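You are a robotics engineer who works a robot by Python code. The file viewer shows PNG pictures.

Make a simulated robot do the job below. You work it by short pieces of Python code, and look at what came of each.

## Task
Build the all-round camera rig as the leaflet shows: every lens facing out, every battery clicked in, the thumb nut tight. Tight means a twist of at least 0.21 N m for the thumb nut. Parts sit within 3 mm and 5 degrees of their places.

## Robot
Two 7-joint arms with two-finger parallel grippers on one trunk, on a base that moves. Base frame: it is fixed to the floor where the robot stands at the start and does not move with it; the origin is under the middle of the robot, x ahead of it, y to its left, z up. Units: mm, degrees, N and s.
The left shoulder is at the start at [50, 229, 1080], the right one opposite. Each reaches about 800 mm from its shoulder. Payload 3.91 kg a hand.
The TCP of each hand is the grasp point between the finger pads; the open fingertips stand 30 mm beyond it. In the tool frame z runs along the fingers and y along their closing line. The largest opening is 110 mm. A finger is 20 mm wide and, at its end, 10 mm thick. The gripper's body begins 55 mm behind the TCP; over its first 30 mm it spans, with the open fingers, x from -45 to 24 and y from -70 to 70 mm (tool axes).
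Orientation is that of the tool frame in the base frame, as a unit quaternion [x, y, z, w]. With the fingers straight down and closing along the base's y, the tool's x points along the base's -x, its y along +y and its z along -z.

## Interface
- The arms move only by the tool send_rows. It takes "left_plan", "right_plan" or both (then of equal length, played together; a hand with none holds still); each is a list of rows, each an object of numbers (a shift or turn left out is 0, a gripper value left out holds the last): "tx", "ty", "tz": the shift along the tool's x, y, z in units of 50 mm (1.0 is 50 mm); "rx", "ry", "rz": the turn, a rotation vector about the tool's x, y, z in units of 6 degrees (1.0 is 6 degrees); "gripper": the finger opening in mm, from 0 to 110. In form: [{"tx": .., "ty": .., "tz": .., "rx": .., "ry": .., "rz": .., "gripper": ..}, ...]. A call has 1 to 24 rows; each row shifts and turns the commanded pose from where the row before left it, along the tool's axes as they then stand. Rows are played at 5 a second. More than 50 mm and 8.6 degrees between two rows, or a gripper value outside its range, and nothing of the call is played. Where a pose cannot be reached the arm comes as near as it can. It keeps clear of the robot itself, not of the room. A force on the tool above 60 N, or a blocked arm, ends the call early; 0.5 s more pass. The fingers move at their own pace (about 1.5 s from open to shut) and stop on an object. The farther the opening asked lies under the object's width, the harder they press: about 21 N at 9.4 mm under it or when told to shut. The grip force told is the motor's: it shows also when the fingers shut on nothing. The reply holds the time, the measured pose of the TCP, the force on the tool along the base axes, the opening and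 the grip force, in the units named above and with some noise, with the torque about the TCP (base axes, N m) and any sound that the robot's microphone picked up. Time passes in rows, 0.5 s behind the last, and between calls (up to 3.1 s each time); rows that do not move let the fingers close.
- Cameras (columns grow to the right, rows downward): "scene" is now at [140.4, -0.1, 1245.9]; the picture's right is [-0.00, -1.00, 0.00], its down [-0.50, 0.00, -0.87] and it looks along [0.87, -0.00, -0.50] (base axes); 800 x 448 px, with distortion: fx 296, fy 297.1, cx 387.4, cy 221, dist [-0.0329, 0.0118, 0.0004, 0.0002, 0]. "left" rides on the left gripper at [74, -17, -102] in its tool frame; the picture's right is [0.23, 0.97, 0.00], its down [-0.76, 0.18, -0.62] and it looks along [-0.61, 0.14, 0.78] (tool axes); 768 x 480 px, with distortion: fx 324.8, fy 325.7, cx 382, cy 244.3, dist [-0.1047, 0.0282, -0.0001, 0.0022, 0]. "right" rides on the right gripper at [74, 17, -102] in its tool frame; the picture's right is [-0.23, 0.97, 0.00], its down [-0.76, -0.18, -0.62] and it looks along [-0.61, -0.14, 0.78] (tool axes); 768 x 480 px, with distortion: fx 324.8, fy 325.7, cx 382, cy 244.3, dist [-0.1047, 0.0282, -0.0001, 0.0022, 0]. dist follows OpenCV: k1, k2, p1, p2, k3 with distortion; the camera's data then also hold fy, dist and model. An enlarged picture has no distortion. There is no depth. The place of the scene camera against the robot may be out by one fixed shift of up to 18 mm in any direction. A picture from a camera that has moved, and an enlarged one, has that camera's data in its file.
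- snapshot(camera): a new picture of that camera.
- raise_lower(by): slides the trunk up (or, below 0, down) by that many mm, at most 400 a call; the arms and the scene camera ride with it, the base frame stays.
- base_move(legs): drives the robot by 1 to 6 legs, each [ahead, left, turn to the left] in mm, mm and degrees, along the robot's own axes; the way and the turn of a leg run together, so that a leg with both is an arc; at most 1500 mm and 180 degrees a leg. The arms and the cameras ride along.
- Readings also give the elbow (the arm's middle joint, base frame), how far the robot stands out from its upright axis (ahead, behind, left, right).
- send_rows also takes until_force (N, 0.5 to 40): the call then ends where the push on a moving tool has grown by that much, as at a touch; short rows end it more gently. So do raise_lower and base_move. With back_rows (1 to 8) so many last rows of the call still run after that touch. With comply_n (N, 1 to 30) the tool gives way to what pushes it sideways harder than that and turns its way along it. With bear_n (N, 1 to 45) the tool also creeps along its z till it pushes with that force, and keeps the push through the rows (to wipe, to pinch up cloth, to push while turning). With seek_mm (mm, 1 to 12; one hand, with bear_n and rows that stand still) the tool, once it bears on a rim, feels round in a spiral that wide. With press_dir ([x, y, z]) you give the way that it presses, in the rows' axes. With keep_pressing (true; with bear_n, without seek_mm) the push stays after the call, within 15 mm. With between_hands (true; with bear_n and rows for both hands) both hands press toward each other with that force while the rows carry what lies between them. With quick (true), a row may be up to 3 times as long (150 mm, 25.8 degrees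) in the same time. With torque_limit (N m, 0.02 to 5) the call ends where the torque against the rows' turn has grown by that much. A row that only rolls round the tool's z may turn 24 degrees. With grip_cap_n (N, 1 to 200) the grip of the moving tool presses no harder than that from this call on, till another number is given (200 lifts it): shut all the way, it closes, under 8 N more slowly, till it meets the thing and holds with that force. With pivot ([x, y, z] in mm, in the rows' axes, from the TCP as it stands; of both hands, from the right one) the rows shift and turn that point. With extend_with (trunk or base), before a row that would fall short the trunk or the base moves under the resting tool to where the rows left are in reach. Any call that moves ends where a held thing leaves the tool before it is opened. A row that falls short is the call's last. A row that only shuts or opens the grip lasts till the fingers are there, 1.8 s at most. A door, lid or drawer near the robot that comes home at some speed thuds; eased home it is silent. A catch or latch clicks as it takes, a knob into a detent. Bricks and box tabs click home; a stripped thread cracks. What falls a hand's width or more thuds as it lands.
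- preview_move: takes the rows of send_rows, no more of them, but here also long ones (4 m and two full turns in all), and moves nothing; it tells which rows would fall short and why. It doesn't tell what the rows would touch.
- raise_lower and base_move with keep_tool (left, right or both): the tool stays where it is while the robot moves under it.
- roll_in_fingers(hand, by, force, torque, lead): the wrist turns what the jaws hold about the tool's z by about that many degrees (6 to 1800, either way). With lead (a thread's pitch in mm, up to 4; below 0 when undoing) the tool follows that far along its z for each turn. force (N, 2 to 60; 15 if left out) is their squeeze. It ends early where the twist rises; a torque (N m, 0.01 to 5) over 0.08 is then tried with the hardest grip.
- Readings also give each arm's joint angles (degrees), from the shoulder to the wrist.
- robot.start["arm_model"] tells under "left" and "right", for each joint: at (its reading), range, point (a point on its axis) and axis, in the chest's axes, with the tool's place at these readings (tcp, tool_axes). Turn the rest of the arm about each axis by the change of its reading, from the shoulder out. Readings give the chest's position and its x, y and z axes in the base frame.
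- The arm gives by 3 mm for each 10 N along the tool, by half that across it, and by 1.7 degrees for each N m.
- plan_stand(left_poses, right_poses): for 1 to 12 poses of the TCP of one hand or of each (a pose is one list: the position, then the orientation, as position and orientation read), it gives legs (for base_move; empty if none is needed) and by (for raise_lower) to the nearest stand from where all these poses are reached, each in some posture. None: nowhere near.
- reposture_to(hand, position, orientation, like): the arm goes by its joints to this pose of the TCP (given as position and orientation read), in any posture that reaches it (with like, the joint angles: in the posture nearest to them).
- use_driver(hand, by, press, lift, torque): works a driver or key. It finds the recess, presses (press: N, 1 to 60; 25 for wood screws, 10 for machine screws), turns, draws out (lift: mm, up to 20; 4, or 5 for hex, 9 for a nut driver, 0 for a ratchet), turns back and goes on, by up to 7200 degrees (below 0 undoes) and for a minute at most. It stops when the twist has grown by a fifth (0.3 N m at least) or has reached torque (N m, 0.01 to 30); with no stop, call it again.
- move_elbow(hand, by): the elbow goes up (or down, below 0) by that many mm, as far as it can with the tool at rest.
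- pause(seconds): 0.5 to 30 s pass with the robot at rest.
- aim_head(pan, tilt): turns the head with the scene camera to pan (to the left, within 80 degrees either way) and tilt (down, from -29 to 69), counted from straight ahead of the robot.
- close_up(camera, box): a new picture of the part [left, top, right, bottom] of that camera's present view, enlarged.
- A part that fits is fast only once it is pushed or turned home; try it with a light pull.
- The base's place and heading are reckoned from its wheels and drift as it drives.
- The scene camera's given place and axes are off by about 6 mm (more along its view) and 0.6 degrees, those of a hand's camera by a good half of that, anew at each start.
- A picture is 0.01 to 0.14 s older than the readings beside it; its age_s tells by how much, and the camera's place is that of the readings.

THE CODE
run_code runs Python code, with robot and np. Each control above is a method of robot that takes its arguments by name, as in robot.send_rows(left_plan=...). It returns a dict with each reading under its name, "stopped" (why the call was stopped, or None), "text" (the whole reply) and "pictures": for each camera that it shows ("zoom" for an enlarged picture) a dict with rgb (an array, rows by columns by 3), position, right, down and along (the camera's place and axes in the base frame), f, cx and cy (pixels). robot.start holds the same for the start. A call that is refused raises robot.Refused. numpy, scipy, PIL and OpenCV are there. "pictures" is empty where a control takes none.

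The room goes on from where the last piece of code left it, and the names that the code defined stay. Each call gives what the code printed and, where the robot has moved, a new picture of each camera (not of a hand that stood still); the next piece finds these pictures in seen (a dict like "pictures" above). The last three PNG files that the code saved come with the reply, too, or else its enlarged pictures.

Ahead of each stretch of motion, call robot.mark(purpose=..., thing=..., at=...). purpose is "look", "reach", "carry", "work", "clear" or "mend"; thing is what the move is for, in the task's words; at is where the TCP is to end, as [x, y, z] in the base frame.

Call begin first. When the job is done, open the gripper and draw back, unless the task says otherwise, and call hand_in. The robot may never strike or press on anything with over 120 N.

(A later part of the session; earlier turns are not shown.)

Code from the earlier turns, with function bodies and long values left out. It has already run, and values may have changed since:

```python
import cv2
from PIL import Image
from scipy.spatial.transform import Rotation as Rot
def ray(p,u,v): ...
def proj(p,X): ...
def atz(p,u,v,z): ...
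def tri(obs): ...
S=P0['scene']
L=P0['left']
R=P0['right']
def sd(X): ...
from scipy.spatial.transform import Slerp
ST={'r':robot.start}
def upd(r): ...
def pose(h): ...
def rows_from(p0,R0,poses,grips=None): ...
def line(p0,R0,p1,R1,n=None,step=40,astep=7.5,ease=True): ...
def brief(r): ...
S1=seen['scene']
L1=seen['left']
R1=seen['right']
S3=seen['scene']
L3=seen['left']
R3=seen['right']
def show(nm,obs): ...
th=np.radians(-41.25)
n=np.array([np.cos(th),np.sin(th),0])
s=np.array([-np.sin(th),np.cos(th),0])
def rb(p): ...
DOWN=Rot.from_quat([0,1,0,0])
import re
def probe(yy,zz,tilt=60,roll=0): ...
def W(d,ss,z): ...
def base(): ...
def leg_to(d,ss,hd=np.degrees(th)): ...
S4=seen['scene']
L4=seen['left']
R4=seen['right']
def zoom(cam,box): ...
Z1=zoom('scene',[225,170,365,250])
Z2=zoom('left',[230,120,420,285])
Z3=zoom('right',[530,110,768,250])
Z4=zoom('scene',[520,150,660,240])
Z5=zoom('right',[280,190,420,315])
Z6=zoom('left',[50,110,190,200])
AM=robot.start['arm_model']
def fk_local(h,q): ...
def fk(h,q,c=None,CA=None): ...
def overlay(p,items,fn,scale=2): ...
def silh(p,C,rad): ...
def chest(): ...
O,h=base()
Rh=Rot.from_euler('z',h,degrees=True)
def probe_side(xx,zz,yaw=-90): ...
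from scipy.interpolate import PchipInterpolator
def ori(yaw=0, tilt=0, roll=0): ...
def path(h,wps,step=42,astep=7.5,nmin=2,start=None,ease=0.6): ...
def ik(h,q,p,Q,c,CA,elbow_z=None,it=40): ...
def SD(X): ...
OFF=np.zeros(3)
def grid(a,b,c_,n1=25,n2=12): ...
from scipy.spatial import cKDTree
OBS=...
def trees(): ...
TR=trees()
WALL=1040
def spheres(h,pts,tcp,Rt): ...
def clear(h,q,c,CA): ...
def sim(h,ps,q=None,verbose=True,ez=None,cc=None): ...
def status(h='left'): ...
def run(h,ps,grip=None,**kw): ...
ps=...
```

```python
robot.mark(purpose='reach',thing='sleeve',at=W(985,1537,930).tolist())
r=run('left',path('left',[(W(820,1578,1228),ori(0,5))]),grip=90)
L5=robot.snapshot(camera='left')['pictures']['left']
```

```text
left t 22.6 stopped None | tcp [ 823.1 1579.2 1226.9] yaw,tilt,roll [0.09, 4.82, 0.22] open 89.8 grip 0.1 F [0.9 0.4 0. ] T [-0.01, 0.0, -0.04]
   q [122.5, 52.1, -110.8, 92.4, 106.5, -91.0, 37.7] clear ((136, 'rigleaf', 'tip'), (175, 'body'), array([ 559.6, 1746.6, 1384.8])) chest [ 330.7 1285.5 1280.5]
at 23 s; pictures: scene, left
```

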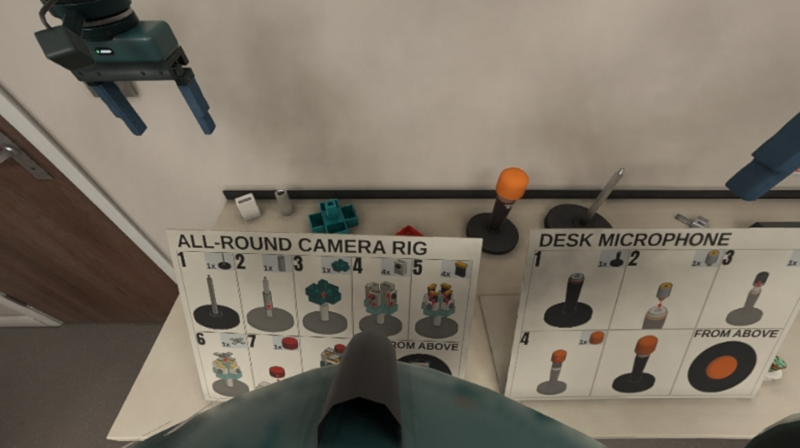

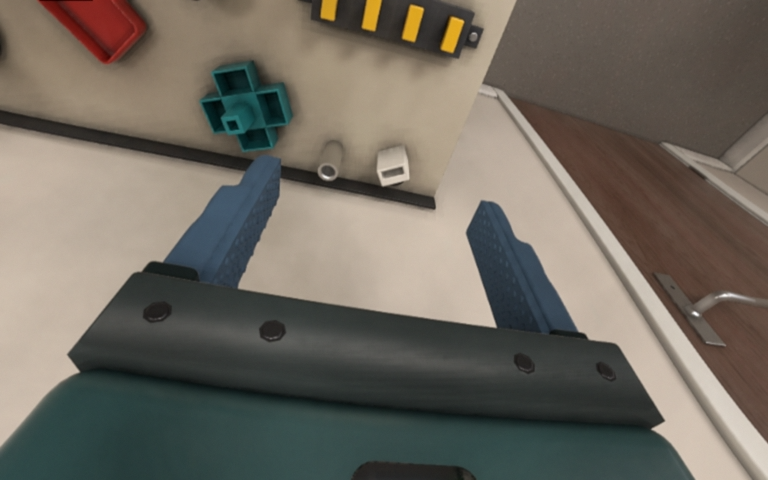

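```python
Z7=zoom('left',[300,120,440,215]);Z8=zoom('left',[180,55,320,160]);Z9=zoom('left',[300,0,495,90])
```

```text
at 23 s; pictures: 119_zoom.png, 120_zoom.png, 121_zoom.png
```

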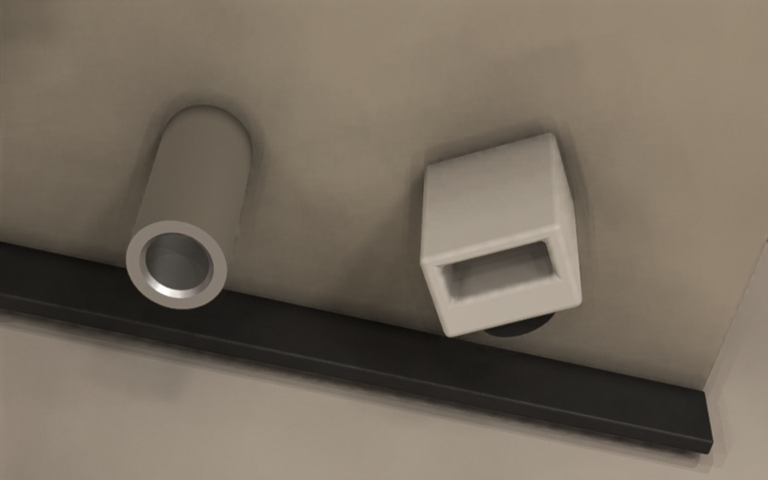

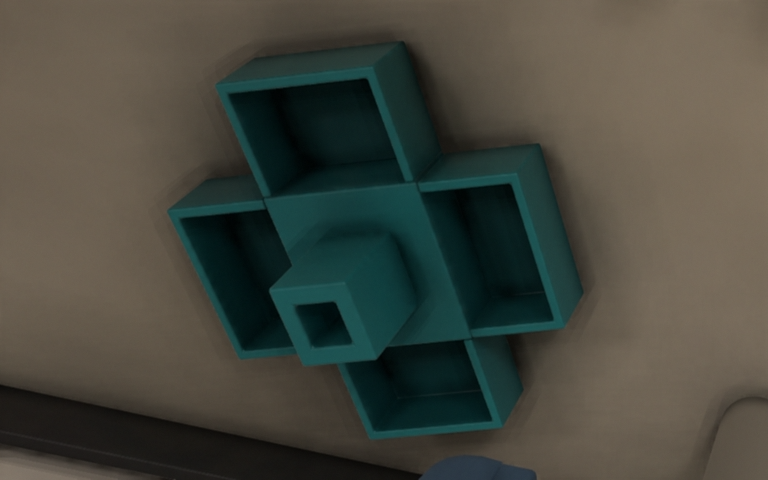

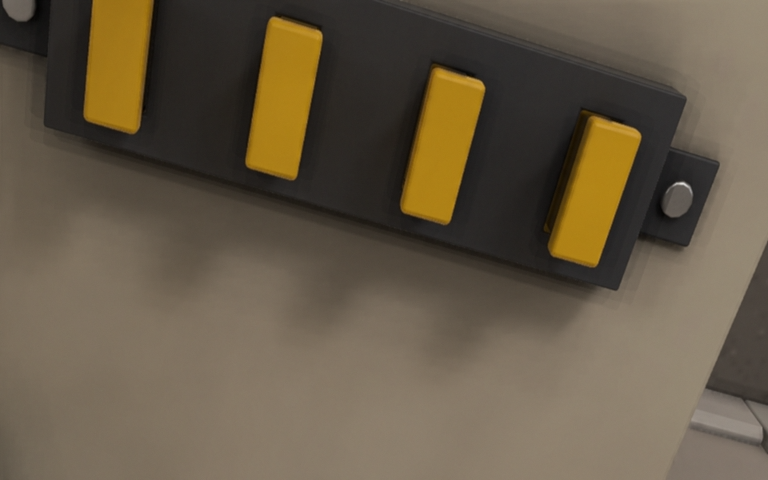

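```python
from scipy.optimize import least_squares
CAL={k:np.zeros(6) for k in('left','right','scene')}
def axes(p):
    M=np.array([p['right'],p['down'],p['along']],float).T
    U,_,Vt=np.linalg.svd(M);return U@Vt
def corr(p,x=None):
    x=CAL[p['cam']] if x is None else x
    M=axes(p);M2=M@Rot.from_rotvec(np.radians(x[3:6])).as_matrix()
    q=dict(p);q['position']=np.array(p['position'])+M@x[:3];q['right'],q['down'],q['along']=M2.T;return q
def zoom(cam,box):
    r=robot.close_up(camera=cam,box=[int(b) for b in box]);z=dict(r['pictures']['zoom']);z['cam']=cam
    if cam!='scene': z['tcp']=pose(cam)
    return z
for z in(Z1,Z4,S,S1,S3,S4):z['cam']='scene'
for z in(Z2,Z6,Z7,Z8,Z9,L,L1,L3,L4,L5):z['cam']='left'
for z in(Z3,Z5,R,R1,R3,R4):z['cam']='right'
def pproj(p,X):
    if 'dist' in p: return proj(p,X)
    X=np.atleast_2d(X)-p['position'];zz=X@p['along']
    return np.stack([p['cx']+p['f']*(X@p['right'])/zz,p['cy']+p['f']*(X@p['down'])/zz],1)
PT={'sleeve':[(Z1,321,129),(Z2,291,404),(Z3,693,343),(Z7,177,265)],
'hubtop':[(Z1,598,188),(Z3,485,328),(Z8,323,324)],
'c1':[(Z1,568,177),(Z3,508,336),(Z8,376,360)],'c2':[(Z1,620,166),(Z3,464,351),(Z8,303,365)],'c3':[(Z1,633,201),(Z3,462,322),(Z8,271,288)],'c4':[(Z1,581,212),(Z3,507,305),(Z8,345,281)],
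'p1':[(Z1,475,252),(Z3,541,281),(Z8,563,328)],'p2':[(Z1,494,329),(Z3,541,219),(Z8,518,175)],'p3':[(Z1,722,192),(Z3,335,360),(Z8,241,359)],'p4':[(Z1,751,263),(Z3,332,305),(Z8,169,211)],'p5':[(Z1,638,162),(Z3,394,373),(Z8,371,438)],
'p6':[(Z3,386,241),(Z8,217,85)],'p7':[(Z3,476,201),(Z8,374,66)],'b7':[(Z3,441,182),(Z8,403,41)],'b6':[(Z3,352,219),(Z8,256,58)],'b2':[(Z3,505,198),(Z8,540,144)],'b4':[(Z3,300,284),(Z8,208,179)],
'k1':[(Z1,63,163),(Z2,466,414),(Z7,582,303)],'k2':[(Z1,158,130),(Z2,411,428),(Z7,447,338)],'k3':[(Z1,173,162),(Z2,397,400),(Z7,420,261)],'k4':[(Z1,76,197),(Z2,452,384),(Z7,559,225)],
'strip1':[(Z2,540,432),(Z7,704,390)],'strip2':[(Z2,540,462),(Z7,709,453)],'screw':[(Z2,572,144),(Z9,677,200)],
'bat2':[(Z2,352,126),(Z9,284,99)],'bat3':[(Z2,434,143),(Z9,443,146)],'bat4':[(Z2,514,160),(Z9,595,192)],
'poletop':[(Z4,546,117),(Z5,361,421)],'rigTR':[(S4,481,238),(Z3,359,110)],'rigTL':[(S4,166,230),(Z2,318,179)],'micTL':[(S4,532,229),(Z3,107,208)]}
def BA(PT,sig=1.5,verbose=True):
    names=list(PT);cams=['left','right','scene']
    vk=lambda p:(p['cam'],)+tuple(np.round(np.array(p['position'])/3))
    views=sorted({vk(o[0]) for k in names for o in PT[k]})
    X0=np.array([tri([(corr(p),u,v) for p,u,v in PT[k]])[0] for k in names])
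    pri=np.r_[[3.5]*3,[.35]*3,[3.5]*3,[.35]*3,[12]*3,[.6]*3];vp=np.tile([.3]*3+[.05]*3,len(views))
    def res(x,full=False):
        cal=x[:18].reshape(3,6);vv=x[18:18+6*len(views)].reshape(-1,6);X=x[18+6*len(views):].reshape(-1,3);out=[];cache={}
        for i,k in enumerate(names):
            for p,u,v in PT[k]:
                if id(p) not in cache: cache[id(p)]=corr(p,cal[cams.index(p['cam'])]+vv[views.index(vk(p))])
                out.append((pproj(cache[id(p)],X[i])[0]-[u,v])/(sig if p['f']>500 else 0.8))
        out=np.array(out)
        return out if full else np.r_[out.ravel(),x[:18]/pri,vv.ravel()/vp]
    x0=np.r_[np.concatenate([CAL[c_] for c_ in cams]),np.zeros(6*len(views)),X0.ravel()]
    o=least_squares(res,x0,loss='soft_l1',f_scale=2)
    sg=np.sqrt(np.diag(np.linalg.inv(o.jac.T@o.jac)))
    for i,c_ in enumerate(cams): CAL[c_]=o.x[6*i:6*i+6];print(c_,np.round(CAL[c_],2).tolist(),'+-',np.round(sg[6*i:6*i+6],2).tolist())
    X=o.x[18+6*len(views):].reshape(-1,3);e=np.linalg.norm(res(o.x,True),axis=1);j=0
    for i,k in enumerate(names):
        if verbose: print(k,SD(X[i])[0],e[j:j+len(PT[k])])
        j+=len(PT[k])
    return dict(zip(names,X))
XP=BA(PT)
```

```text
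left [0.81, -1.0, 1.55, -0.23, -0.04, 0.21] +- [3.2, 2.84, 3.09, 0.23, 0.24, 0.22]
right [-0.37, 0.88, -1.22, -0.13, 0.07, -0.15] +- [3.24, 2.85, 3.02, 0.24, 0.26, 0.22]
scene [5.53, -1.6, -8.89, -0.08, 0.24, 0.35] +- [4.93, 3.14, 4.32, 0.27, 0.36, 0.22]
sleeve [ 986.6 1536.8  929.8] [0.7 1.1 0.4 1. ]
hubtop [ 944.2 1409.1  932.7] [1.1 0.9 0.3]
c1 [ 952.4 1423.6  932.2] [0.5 0.7 0.1]
c2 [ 958.7 1401.9  932.7] [0.8 0.2 0.6]
c3 [ 937.  1394.5  931.9] [0.8 0.5 0.3]
c4 [ 930.1 1415.8  931.7] [2.  0.3 1. ]
p1 [ 948.9 1470.6  890.4] [1.  0.9 0.3]
p2 [ 904.  1455.3  889.2] [0.3 0.4 0.4]
p3 [ 985.8 1363.6  889.5] [1.  0.3 0.6]
p4 [ 939.3 1348.6  891.1] [0.7 1.  0.3]
p5 [1005.9 1404.7  889.4] [0.3 0.2 0.1]
p6 [ 898.1 1368.6  890.8] [0.3 0.1]
p7 [ 882.9 1413.7  888.8] [0.2 0.1]
b7 [ 882.7 1413.5  861.2] [0.3 0.1]
b6 [ 898.2 1368.2  860.6] [0.6 0.3]
b2 [ 903.  1455.3  861.4] [0.4 0.2]
b4 [ 939.8 1347.8  860.6] [0.3 0.2]
k1 [ 980.1 1652.9  916.6] [0.5 0.6 0.2]
k2 [1001.3 1617.3  916.5] [0.5 0.6 0.1]
k3 [ 977.4 1603.7  917.6] [1.4 1.  0.7]
k4 [ 956.6 1639.2  917.6] [0.6 1.2 0.2]
strip1 [1036.2 1716.2  861.9] [0.1 0.1]
strip2 [1044.6 1718.3  886.4] [0.1 0. ]
screw [ 792.9 1683.3  865.9] [0.4 0.2]
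bat2 [ 791.2 1556.3  905.8] [0.1 0.1]
bat3 [ 791.4 1602.5  905.7] [0.2 0.1]
bat4 [ 791.9 1648.7  905.5] [0.2 0.1]
poletop [ 917.2  796.8 1040.4] [0.1 0.1]
rigTR [ 685.4 1155.5 1122.9] [0.4 0.2]
rigTL [ 704.9 1574.7 1122.8] [0.5 0.2]
micTL [ 699.3 1085.1 1125.5] [0.8 0.3]
at 23 s; pictures: none, as the robot has not moved
```

```python
WALL=1043
r=run('left',path('left',[(W(905,1548,1150),ori(0,14)),(W(965,1537,1000),ori(0,20))]),grip=62)
L6=robot.snapshot(camera='left')['pictures']['left'];L6['cam']='left'
def box_around(p,X,w=128):
    u,v=proj(corr(p),X)[0];H,Wd=p['rgb'].shape[:2];hh=w*H/Wd
    l=np.clip(u-w/2,0,Wd-w);t=np.clip(v-hh/2,0,H-hh);return [l,t,l+w,t+hh]
Z10=zoom('left',box_around(L6,W(986,1537,905),190));Z11=zoom('left',box_around(L6,W(944,1409,900),260));Z12=zoom('left',box_around(L6,W(980,1628,900),200))
```

```text
left t 24.4 stopped None | tcp [ 962.9 1538.1 1000.8] yaw,tilt,roll [0.17, 20.16, -0.32] open 61.8 grip 0.1 F [ 0.6 -0.1  0.4] T [0.02, -0.01, -0.02]
   q [92.9, 34.0, -115.8, 68.7, 88.3, -51.8, 39.0] clear ((94, 'rigleaf', 'fore'), (57, 'body'), array([ 649.7, 1671.3, 1285.7])) chest [ 330.8 1285.3 1280.8]
at 24 s; pictures: scene, left, 124_zoom.png, 125_zoom.png, 126_zoom.png
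```

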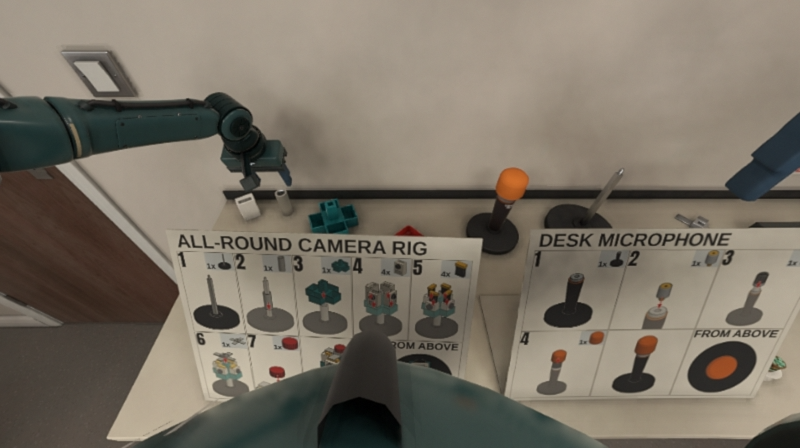

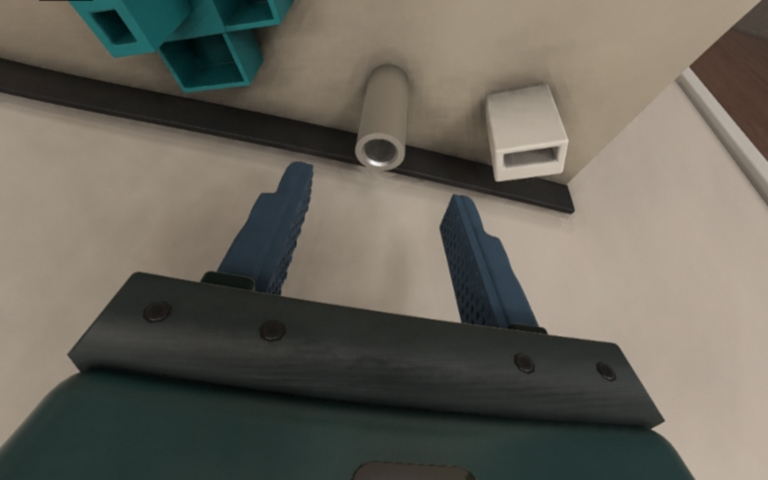

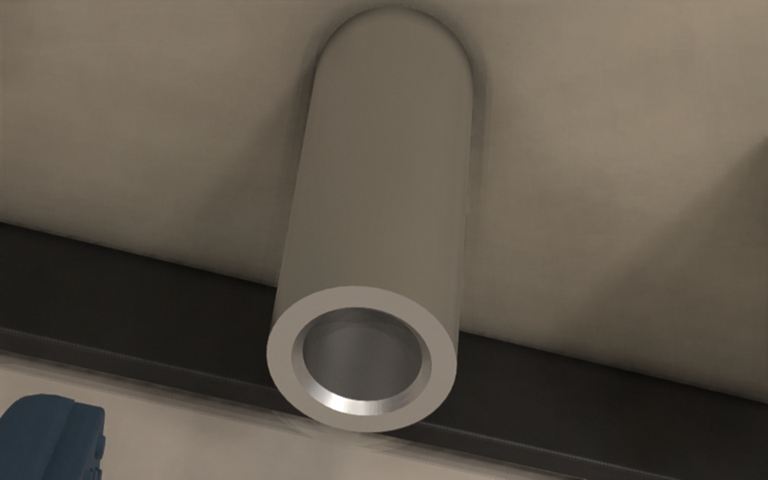

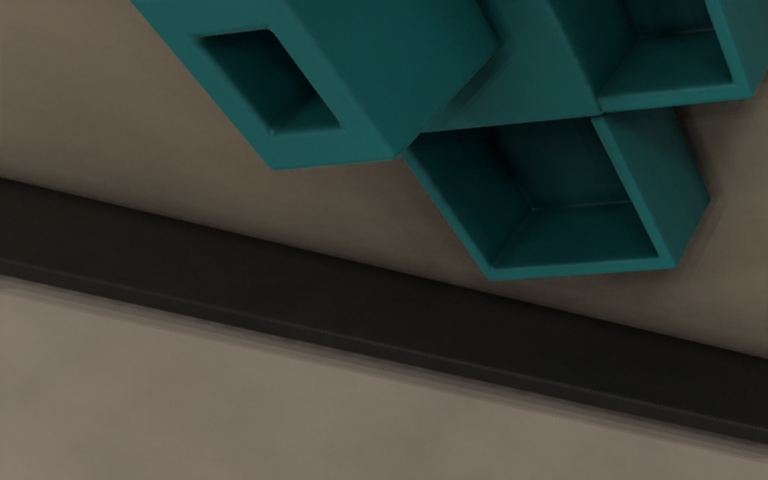

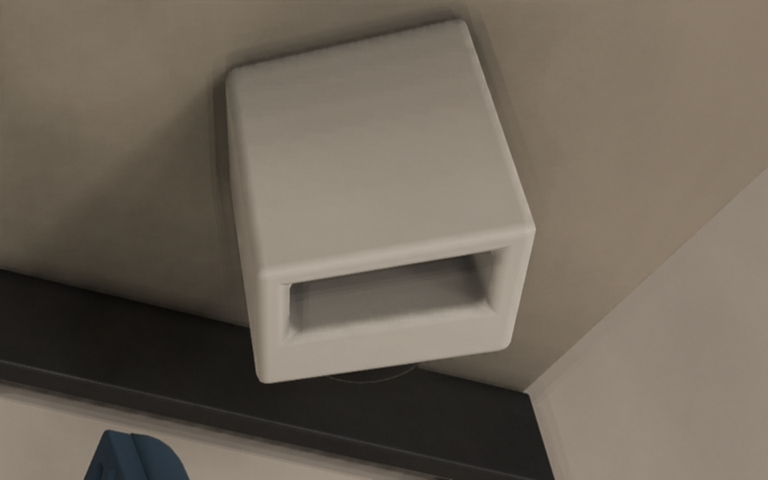

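```python
PT['sleeve'].append((Z10,362,358));PT['hubtop'].append((Z11,266,82));PT['c1'].append((Z11,397,159));PT['c2'].append((Z11,273,170));PT['p5'].append((Z11,491,281));PT['p1'].append((Z11,750,97));PT['strip1'].append((Z12,527,392))
XP=BA(PT)
F1=zoom('left',[230,150,358,230]);F2=zoom('left',[410,180,538,260])
def drawl(z,segs,fn,col=(255,255,0),scale=1,cal=True):
    im=np.ascontiguousarray(z['rgb']).copy()
    if scale!=1: im=cv2.resize(im,None,fx=scale,fy=scale,interpolation=cv2.INTER_CUBIC)
    p=corr(z) if cal else z
    for sg in segs:
        c_=col
        if isinstance(sg,tuple): sg,c_=sg
        uv=(pproj(p,np.array(sg))+.5)*scale-.5
        cv2.polylines(im,[np.round(np.clip(uv,-9000,9000)*16).astype(np.int32)],False,c_,1,cv2.LINE_AA,4)
    if fn: Image.fromarray(im).save(fn)
    return im
def boxsegs(c,Rm,lo,hi):
    V=np.array([[x,y,z] for x in(lo[0],hi[0]) for y in(lo[1],hi[1]) for z in(lo[2],hi[2])]);V=c+V@np.array(Rm).T
    return [V[[i,j]] for i in range(8) for j in range(i+1,8) if bin(i^j).count('1')==1]
p,Q=pose('left');op=ST['r']['left_opening']/2
sg=boxsegs(p,Q.as_matrix(),(-10,op,0),(10,op+10,30))+boxsegs(p,Q.as_matrix(),(-10,-op-10,0),(10,-op,30))
Image.fromarray(np.vstack([drawl(F1,sg,None),drawl(F2,sg,None)])).save('f.png')
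```

```text
left [1.19, -0.76, 1.89, -0.15, -0.21, 0.14] +- [3.1, 2.53, 2.65, 0.15, 0.1, 0.19]
right [-0.75, 1.21, -1.38, -0.18, -0.02, -0.21] +- [3.08, 2.77, 2.99, 0.22, 0.23, 0.21]
scene [6.28, -1.46, -8.82, -0.06, 0.32, 0.27] +- [4.82, 3.03, 4.21, 0.22, 0.35, 0.21]
sleeve [ 987.  1535.3  928.9] [0.5 0.9 0.5 1.4 0.3]
hubtop [ 944.1 1407.4  932.8] [1.1 1.3 0.5 0.3]
c1 [ 952.5 1422.1  931.6] [0.3 1.  0.6 0.6]
c2 [ 959.3 1400.4  932.3] [1.  0.5 0.7 0.4]
c3 [ 937.2 1392.9  931.6] [0.8 0.5 0.3]
c4 [ 930.3 1414.3  931.3] [2.  0.3 1. ]
p1 [ 949.2 1469.   889.8] [0.9 1.  0.4 0.1]
p2 [ 904.2 1453.7  888.6] [0.3 0.5 0.4]
p3 [ 985.9 1361.9  889.5] [1.1 0.4 0.6]
p4 [ 939.4 1346.8  891. ] [0.6 0.9 0.3]
p5 [1006.5 1403.   889.3] [0.8 0.2 0.7 0.8]
p6 [ 898.2 1366.9  890.6] [0.2 0.1]
p7 [ 883.1 1412.   888.3] [0.3 0.1]
b7 [ 882.9 1411.7  860.8] [0.4 0.2]
b6 [ 898.3 1366.4  860.4] [0.5 0.2]
b2 [ 903.3 1453.6  860.9] [0.4 0.2]
b4 [ 939.9 1345.9  860.5] [0.4 0.2]
k1 [ 980.7 1651.6  915.4] [0.5 0.6 0.2]
k2 [1001.8 1615.9  915.4] [0.5 0.6 0.1]
k3 [ 978.  1602.3  916.6] [1.4 1.  0.7]
k4 [ 957.2 1637.9  916.4] [0.6 1.2 0.2]
strip1 [1037.9 1715.1  859. ] [0.2 0.2 0.1]
strip2 [1045.4 1716.9  884.7] [0. 0.]
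screw [ 793.2 1682.1  864.7] [0.4 0.2]
bat2 [ 791.3 1555.1  905.2] [0.1 0. ]
bat3 [ 791.6 1601.3  904.9] [0.2 0.1]
bat4 [ 792.1 1647.6  904.6] [0.3 0.2]
poletop [ 916.9  795.7 1041.7] [0.2 0.2]
rigTR [ 685.5 1154.3 1123.2] [0.4 0.2]
rigTL [ 705.6 1574.1 1121.5] [0.6 0.2]
micTL [ 699.2 1083.9 1125.9] [0.8 0.4]
at 24 s; pictures: f.png
```

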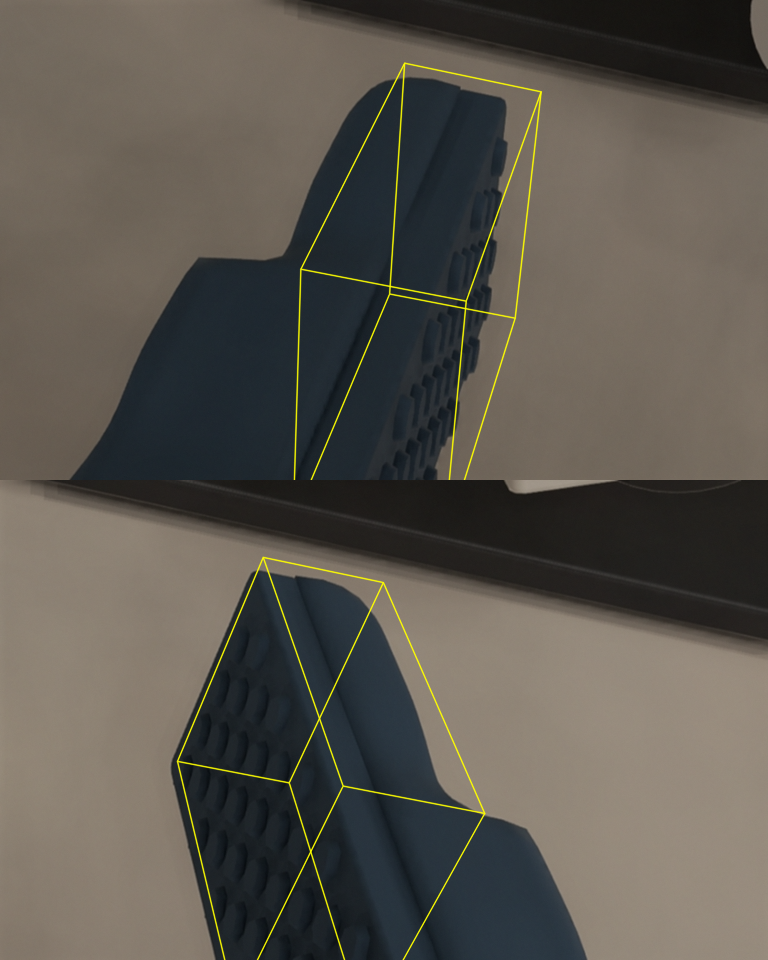

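```python
TP=[(F1,506,98,-1,1,61.8),(F2,254,89,1,1,61.8),(F2,171,288,1,-1,61.8)]
def BA(PT,sig=1.5,verbose=True):
    names=list(PT);cams=['left','right','scene']
    vk=lambda p:(p['cam'],)+tuple(np.round(np.array(p['position'])/3))
    views=sorted({vk(o[0]) for k in names for o in PT[k]})
    X0=np.array([tri([(corr(p),u,v) for p,u,v in PT[k]])[0] for k in names])
    pri=np.r_[[3.]*3,[.35]*3,[3.]*3,[.35]*3,[12]*3,[.6]*3,.5,.5,.5];vp=np.tile([.3]*3+[.05]*3,len(views));nv=21+6*len(views)
    def res(x,full=False):
        cal=x[:18].reshape(3,6);fd=x[18:21];vv=x[21:nv].reshape(-1,6);X=x[nv:].reshape(-1,3);out=[];cache={}
        for i,k in enumerate(names):
            for p,u,v in PT[k]:
                if id(p) not in cache: cache[id(p)]=corr(p,cal[cams.index(p['cam'])]+vv[views.index(vk(p))])
                out.append((pproj(cache[id(p)],X[i])[0]-[u,v])/(sig if p['f']>500 else 0.8))
        for p,u,v,sy,sx,op in TP:
            Xt=p['tcp'][0]+p['tcp'][1].apply([sx*(9.8+fd[0]),sy*(op/2+0.6+fd[1]),29.8+fd[2]])
            out.append((pproj(corr(p,cal[cams.index(p['cam'])]),Xt)[0]-[u,v])/3)
        out=np.array(out)
        return out if full else np.r_[out.ravel(),x[:21]/pri,vv.ravel()/vp]
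    x0=np.r_[np.concatenate([CAL[c_] for c_ in cams]),np.zeros(3+6*len(views)),X0.ravel()]
    o=least_squares(res,x0,loss='soft_l1',f_scale=2)
    sg=np.sqrt(np.diag(np.linalg.inv(o.jac.T@o.jac)))
    for i,c_ in enumerate(cams): CAL[c_]=o.x[6*i:6*i+6];print(c_,np.round(CAL[c_],2).tolist(),'+-',np.round(sg[6*i:6*i+6],2).tolist())
    X=o.x[nv:].reshape(-1,3);e=np.linalg.norm(res(o.x,True),axis=1);j=0
    for i,k in enumerate(names):
        if verbose is True or (verbose and k in verbose): print(k,SD(X[i])[0],e[j:j+len(PT[k])])
        j+=len(PT[k])
    print('finger',np.round(o.x[18:21],2).tolist(),e[j:])
    return dict(zip(names,X))
XP=BA(PT,verbose=['sleeve','hubtop','b7','b4','strip1','strip2','poletop','c1','c2','c3','c4'])
def circ(c,r_,Rm=np.eye(3),N=60):
    t=np.linspace(0,2*np.pi,N);return c+np.stack([r_*np.cos(t),r_*np.sin(t),0*t],1)@np.array(Rm).T
c_=XP['sleeve']
for u,v in[(267,355),(457,362),(292,355),(431,362),(303,353),(423,356)]: print(np.linalg.norm(atz(corr(Z10),u,v,c_[2])-c_))
drawl(Z10,[circ(c_,13),circ(c_-[0,0,70],13),circ(c_,9.5)],'f.png');
```

```text
left [2.73, -1.32, 2.55, -0.16, -0.22, 0.12] +- [0.3, 0.61, 1.71, 0.13, 0.09, 0.15]
right [-0.36, 0.69, -1.06, -0.18, 0.01, -0.23] +- [2.57, 2.21, 2.59, 0.2, 0.19, 0.18]
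scene [5.21, -0.76, -8.68, -0.05, 0.31, 0.25] +- [4.21, 2.36, 3.74, 0.21, 0.34, 0.17]
sleeve [ 987.  1536.8  928. ] [0.5 0.9 0.5 1.4 0.3]
hubtop [ 944.2 1408.7  931.7] [1.1 1.3 0.5 0.3]
c1 [ 952.6 1423.5  930.5] [0.3 1.  0.6 0.6]
c2 [ 959.4 1401.7  931.2] [1.  0.5 0.7 0.4]
c3 [ 937.3 1394.2  930.5] [0.8 0.5 0.3]
c4 [ 930.4 1415.6  930.3] [2.  0.3 1. ]
b7 [ 882.9 1413.1  859.7] [0.4 0.2]
b4 [ 940.  1347.2  859.4] [0.4 0.2]
strip1 [1038.  1716.7  857.9] [0.2 0.2 0.1]
strip2 [1045.4 1718.5  883.8] [0. 0.]
poletop [ 917.3  796.3 1040.7] [0.2 0.2]
finger [-0.05, 0.21, -0.05] [0.1 0.1 0.1]
14.302125765251311
13.92949274327874
10.539489843706129
10.106134802456515
8.879411240106435
8.955766122929838
at 24 s; pictures: f.png
```

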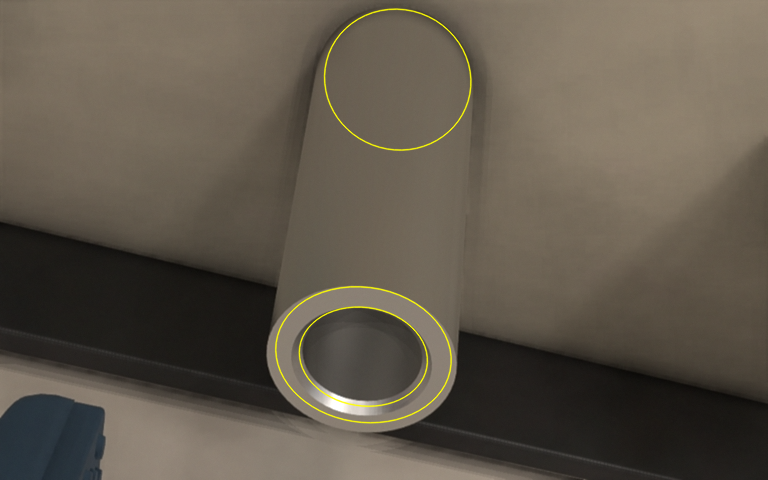

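```python
Q=ori(0,20);G=W(987.5,1536.8,916)-Q.apply([0,0,18])
ps=path('left',[(G+[0,0,30]-n*3,Q),(G,Q)],step=25)
sim('left',ps)
r=run('left',ps,grip=48)
```

```text
0 [ 974. 1537.  979.] err 0.0 (81, 'rigleaf', 'fore') wall (47, 'body') elb [ 657. 1658. 1270.] [  90.   31. -115.   63.   89.  -50.   36.]
1 [ 979. 1537.  957.] err 0.0 (67, 'rigleaf', 'fore') wall (41, 'body') elb [ 662. 1647. 1255.] [  86.   29. -115.   58.   90.  -48.   34.]
2 [ 981. 1537.  933.] err 0.0 (51, 'rigleaf', 'fore') wall (39, 'body') elb [ 664. 1638. 1240.] [  83.   27. -115.   54.   90.  -46.   33.]
left t 25.4 stopped None | tcp [ 981.9 1533.2  933.2] yaw,tilt,roll [0.17, 20.16, -0.32] open 47.9 grip 0.0 F [ 0.5  0.2 -0.9] T [-0.02, 0.0, 0.0]
   q [83.8, 26.6, -116.0, 54.1, 91.2, -45.8, 33.0] clear ((52, 'rigleaf', 'fore'), (38, 'body'), array([ 665.1, 1635.5, 1241.3])) chest [ 330.9 1285.2 1280.7]
at 26 s; pictures: scene, left
```

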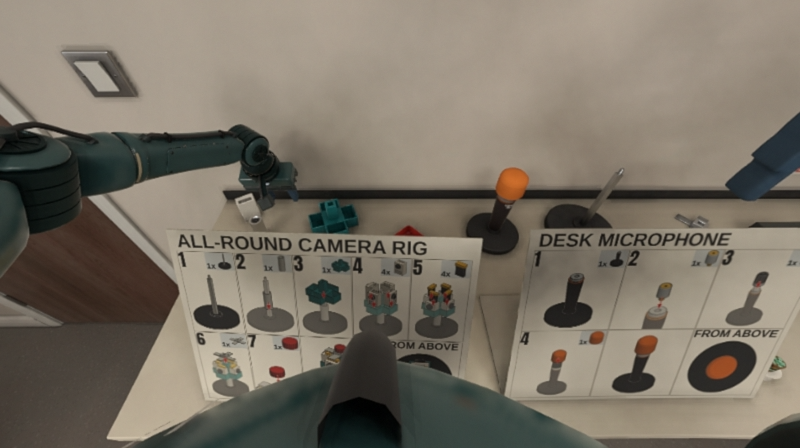

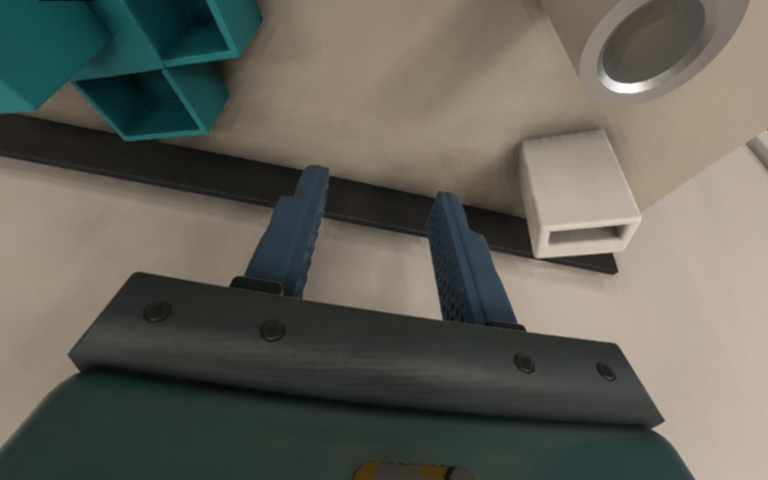

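```python
print(r['text'])
a=robot.snapshot(camera='left');print(a['text']);L7=a['pictures']['left'];L7['cam']='left'
b=robot.snapshot(camera='right')['pictures']['right'];Image.fromarray(np.vstack([L7['rgb'],b['rgb']])).save('a.png')
z=zoom('scene',[200,140,340,240]);Image.fromarray(z['rgb']).save('b.png')
z=zoom('right',[620,100,768,250]);Image.fromarray(z['rgb']).save('c.png')
```

```text
t: 25.4
left_position: [1749.1, 505.3, 933.2]
left_orientation: [0.346, 0.922, -0.064, 0.163]
left_wrist_force: [0.5, -0.2, -0.9]
left_ft_torque: [-0.02, 0.0, 0.0]
left_opening: 47.9
left_finger_force: 0.0
left_joint angles: [83.8, 26.6, -116.0, 54.1, 91.2, -45.8, 33.0]
left_elbow: [1577.1, 793.7, 1240.2]
right_position: [1079.2, 294.4, 1292.1]
right_orientation: [0.354, 0.935, 0.0, 0.001]
right_wrist_force: [-0.4, -0.4, 0.8]
right_ft_torque: [-0.02, -0.03, 0.01]
right_opening: 109.8
right_finger_force: 0.1
right_joint angles: [155.3, 79.1, -117.4, 120.8, -59.8, 115.3, -134.3]
right_elbow: [812.2, 289.7, 1345.7]
left joints allow a turn about the tool's z of: [200.0, -140.0]
trunk travel left (down, up): [-501.0, 2.0]
robot x, y, heading: [1095.0, 749.7, -41.4]
stands out: [672.0, 295.0, 422.0, 596.0]
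chest position: [1096.2, 748.1, 1280.7]
chest axes: [[0.749, -0.6626, 0.0], [0.6626, 0.749, 0.0001], [0.0, -0.0001, 1.0]]
head pan, tilt: [0.1, 48.0]
taken
at 26 s; pictures: a.png, b.png, c.png
```

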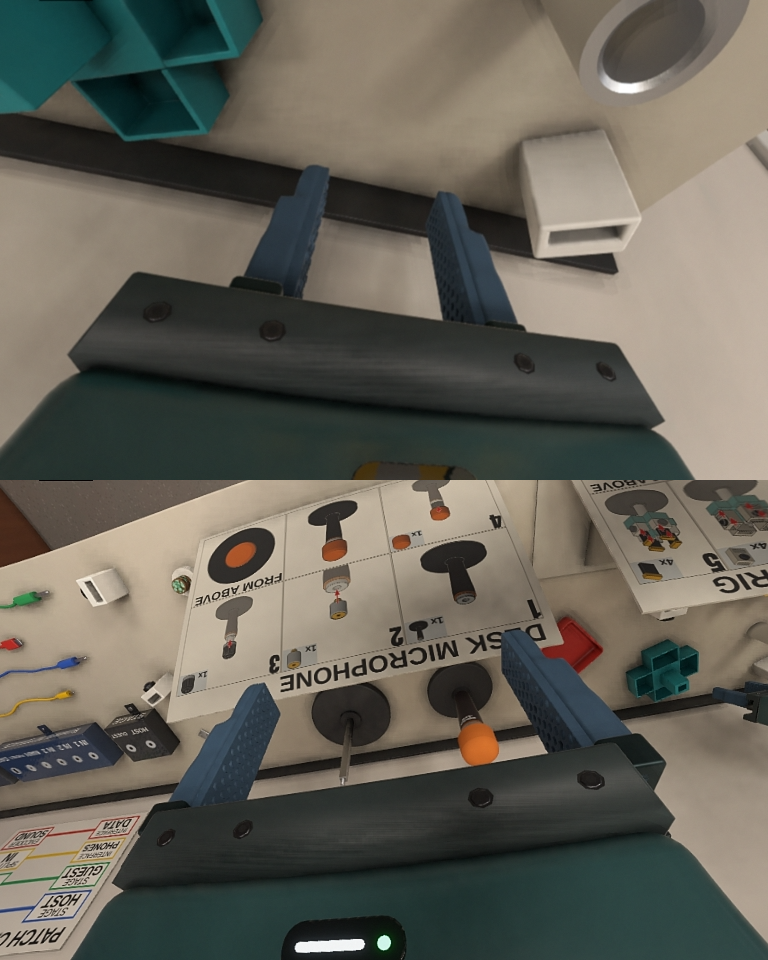

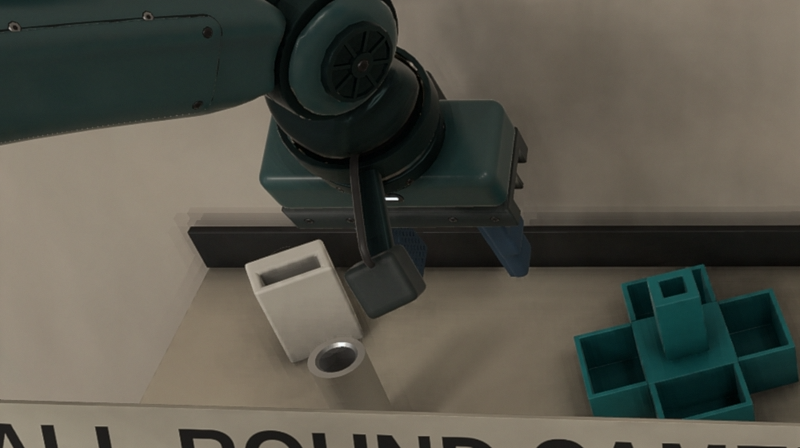

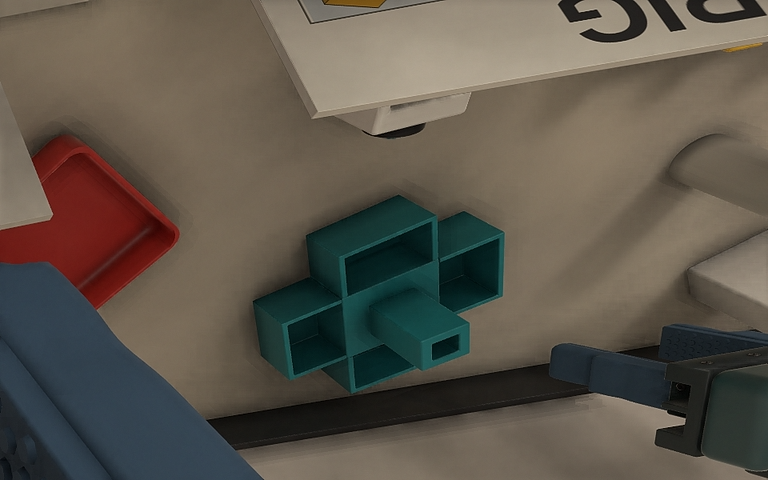

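```python
Z13=zoom('scene',[220,180,360,250]);Z14=zoom('left',[540,0,768,142]);Z15=zoom('left',[490,115,680,275]);Z16=zoom('left',[0,0,280,175])
Image.fromarray(np.vstack([Z14['rgb'],Z15['rgb']])).save('a.png');Image.fromarray(Z13['rgb']).save('b.png')
drawl(Z16,[circ(XP[k],1) for k in('c1','c2','p5','p1')],'c.png');
```

```text
at 26 s; pictures: a.png, b.png, c.png
```

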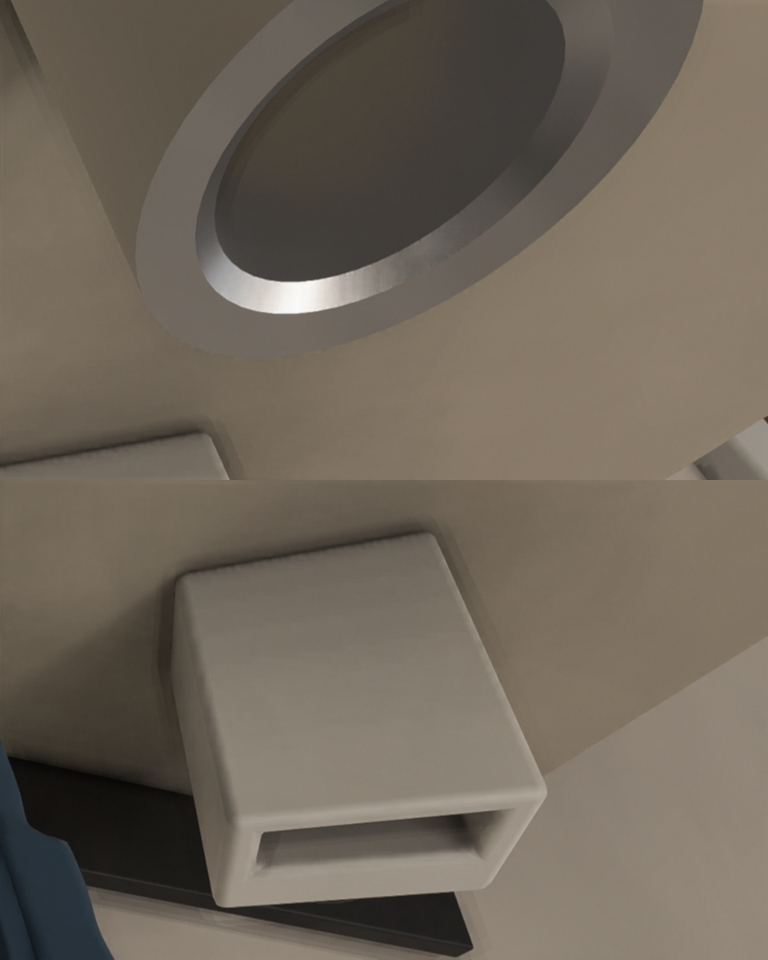

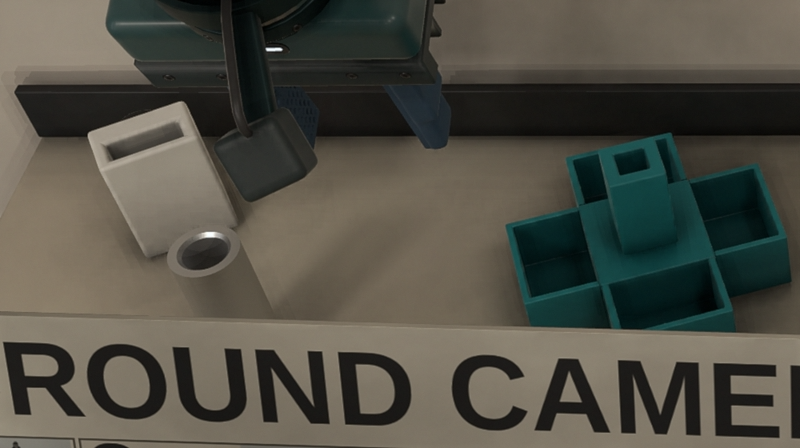

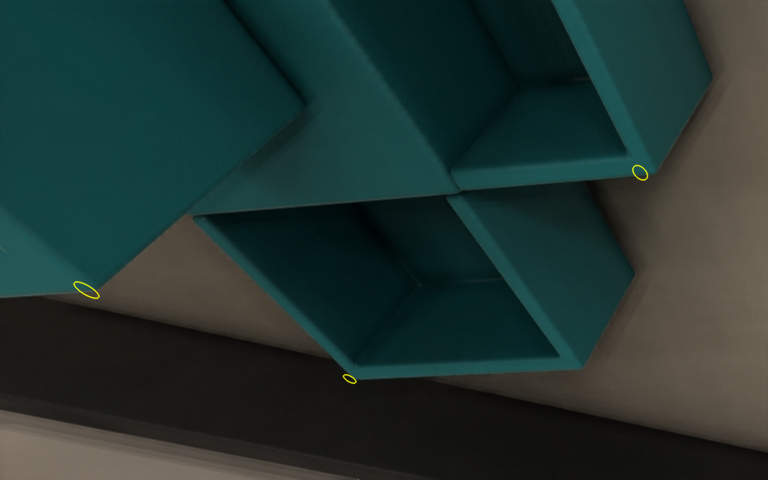

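```python
def fitcirc(z,pts,zz):
    P=np.array([atz(corr(z),u,v,zz) for u,v in pts]);A=np.c_[2*P[:,:2],np.ones(len(P))]
    c=np.linalg.lstsq(A,(P[:,:2]**2).sum(1),rcond=None)[0];rad=np.sqrt(c[2]+c[0]**2+c[1]**2)
    return np.r_[c[:2],zz],rad,np.linalg.norm(P[:,:2]-c[:2],axis=1)-rad
for zz in(927,929,931):
    c_,rad,e=fitcirc(Z14,[(135,255),(170,335),(250,358),(400,326),(560,230),(680,80),(703,0),(293,0),(170,135)],zz);print(SD(c_),rad,e)
print(SD(atz(corr(Z13),203,252,929)))
Q=ori(0,20);SL=fitcirc(Z14,[(135,255),(170,335),(250,358),(400,326),(560,230),(680,80),(703,0),(293,0),(170,135)],929)[0]
G=SL-[0,0,13]-Q.apply([0,0,18])
ps=path('left',[(W(965,1540,975),Q),(W(925,1562,992),Q),(G+[0,0,52],Q),(G,Q)],step=25);sim('left',ps);
```

```text
[[ 898.5 1578.3  927. ]] 14.610469609384632 [-0.1 -0.  -0.2 -0.   0.4 -0.  -0.3 -0.   0.2]
[[ 897.9 1576.7  929. ]] 14.215690509252651 [-0.1 -0.  -0.2 -0.   0.4 -0.  -0.3 -0.   0.2]
[[ 897.3 1575.1  931. ]] 13.82091140924114 [-0.1 -0.  -0.2 -0.   0.4 -0.  -0.3 -0.   0.2]
[[ 897.  1573.9  929. ]]
0 [ 979. 1534.  949.] err 0.0 (62, 'rigleaf', 'fore') wall (42, 'body') elb [ 663. 1644. 1253.] [  86.   28. -116.   58.   91.  -47.   35.]
1 [ 970. 1538.  969.] err 0.0 (76, 'rigleaf', 'fore') wall (51, 'body') elb [ 657. 1658. 1269.] [  89.   31. -117.   64.   89.  -49.   37.]
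2 [ 956. 1545.  982.] err 0.0 (83, 'rigleaf', 'fore') wall (64, 'body') elb [ 648. 1674. 1281.] [  92.   35. -118.   69.   88.  -49.   40.]
3 [ 936. 1556.  990.] err 0.0 (86, 'rigleaf', 'fore') wall (84, 'body') elb [ 634. 1695. 1291.] [  95.   39. -119.   76.   86.  -50.   43.]
4 [ 914. 1567.  991.] err 0.0 (80, 'rigleaf', 'fore') wall (106, 'body') elb [ 620. 1713. 1297.] [  96.   43. -121.   83.   83.  -49.   45.]
5 [ 893. 1576.  986.] err 0.0 (70, 'rigleaf', 'fore') wall (128, 'body') elb [ 606. 1729. 1298.] [  97.   47. -122.   89.   80.  -49.   48.]
6 [ 892. 1577.  974.] err 0.0 (63, 'rigleaf', 'fore') wall (129, 'body') elb [ 608. 1727. 1293.] [  96.   47. -123.   88.   79.  -47.   49.]
7 [ 892. 1577.  948.] err 0.0 (50, 'rigleaf', 'fore') wall (129, 'body') elb [ 613. 1722. 1281.] [  93.   45. -123.   86.   77.  -44.   50.]
8 [ 892. 1577.  933.] err 0.0 (43, 'rigleaf', 'fore') wall (129, 'body') elb [ 616. 1718. 1273.] [  91.   44. -124.   84.   76.  -43.   50.]
at 26 s; pictures: none, as the robot has not moved
```

```python
SL=W(897.8,1576.2,929);G=SL-[0,0,13]-Q.apply([0,0,18])
robot.mark(purpose='reach',thing='sleeve',at=G.tolist())
ps=path('left',[(W(965,1540,975),Q),(W(925,1562,992),Q),(G+[0,0,48],Q)],step=28)
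r=run('left',ps,grip=56);print('target',SD(G+[0,0,48]))
def look(h,X,w=128):
    p=dict(robot.snapshot(camera=h)['pictures'][h]);p['cam']=h
    return zoom(h,box_around(p,X,w))
Z17=look('left',SL-[0,0,20],200)
drawl(Z17,[circ(SL,14.1),circ(SL-[0,0,70],14.1),circ(SL,10.3)],'f.png');
```

```text
left t 27.2 stopped None | tcp [ 891.  1577.6  983. ] yaw,tilt,roll [0.07, 19.97, 0.24] open 56.0 grip 0.0 F [-0.   0.6 -0.3] T [0.0, -0.01, -0.01]
   q [94.8, 47.4, -120.2, 88.1, 77.9, -49.2, 48.3] clear ((65, 'rigleaf', 'fore'), (130, 'body'), array([ 604.2, 1729.5, 1293.1])) chest [ 329.6 1285.2 1284.5]
target [[ 891.6 1576.2  980.9]]
at 27 s; pictures: scene, left, f.png
```

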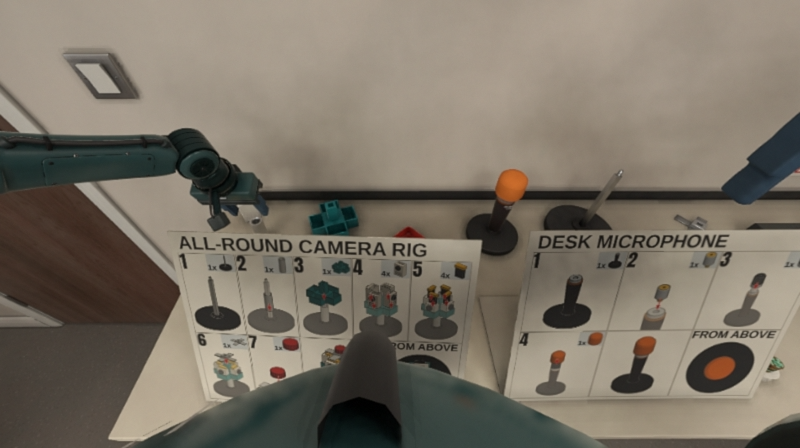

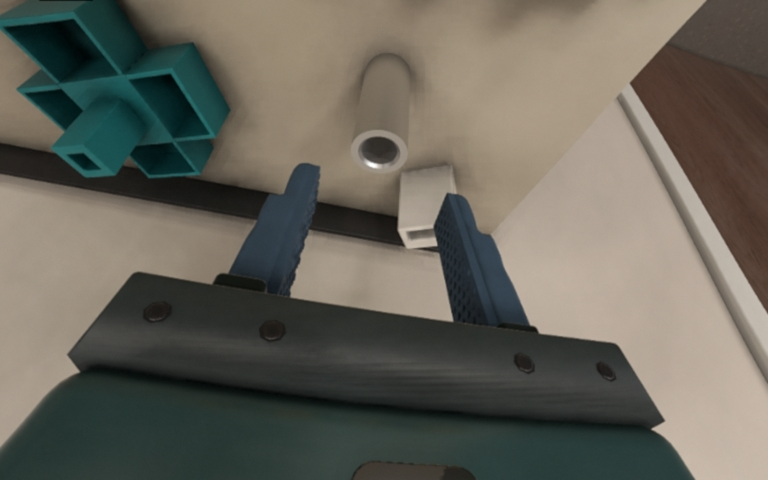

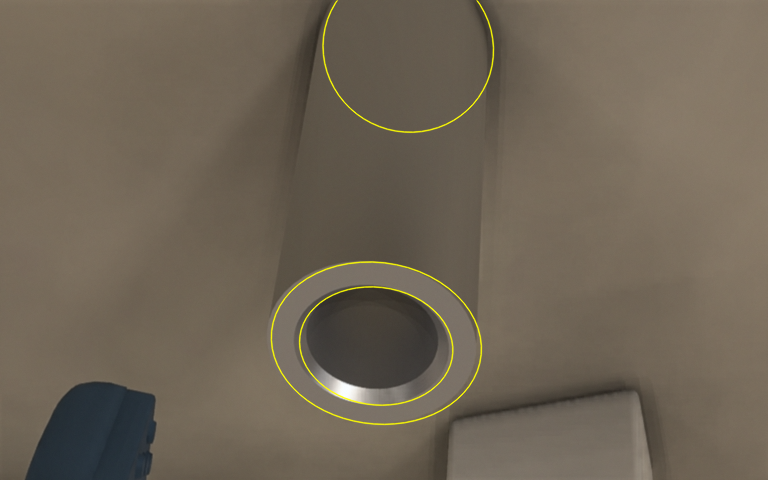

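```python
SL=W(897.8,1575.7,929);G=SL-[0,0,13]-Q.apply([0,0,18])
r=run('left',path('left',[(G,Q)],step=18),grip=50);print('target',SD(G))
Z18=look('left',SL-[0,0,20],220)
drawl(Z18,[circ(SL,14.1),circ(SL-[0,0,70],14.1),circ(SL,10.3)],'f.png');
```

```text
left t 28.4 stopped None | tcp [ 893.1 1576.3  932.9] yaw,tilt,roll [-0.26, 19.83, 0.0] open 49.8 grip 0.0 F [0.1 0.8 0.7] T [0.02, -0.03, -0.01]
   q [90.0, 44.5, -122.2, 83.6, 76.5, -43.5, 49.1] clear ((43, 'rigleaf', 'fore'), (127, 'body'), array([ 615.8, 1718.4, 1269.5])) chest [ 330.9 1285.4 1280.1]
target [[ 891.6 1575.7  932.9]]
at 28 s; pictures: scene, left, f.png
```

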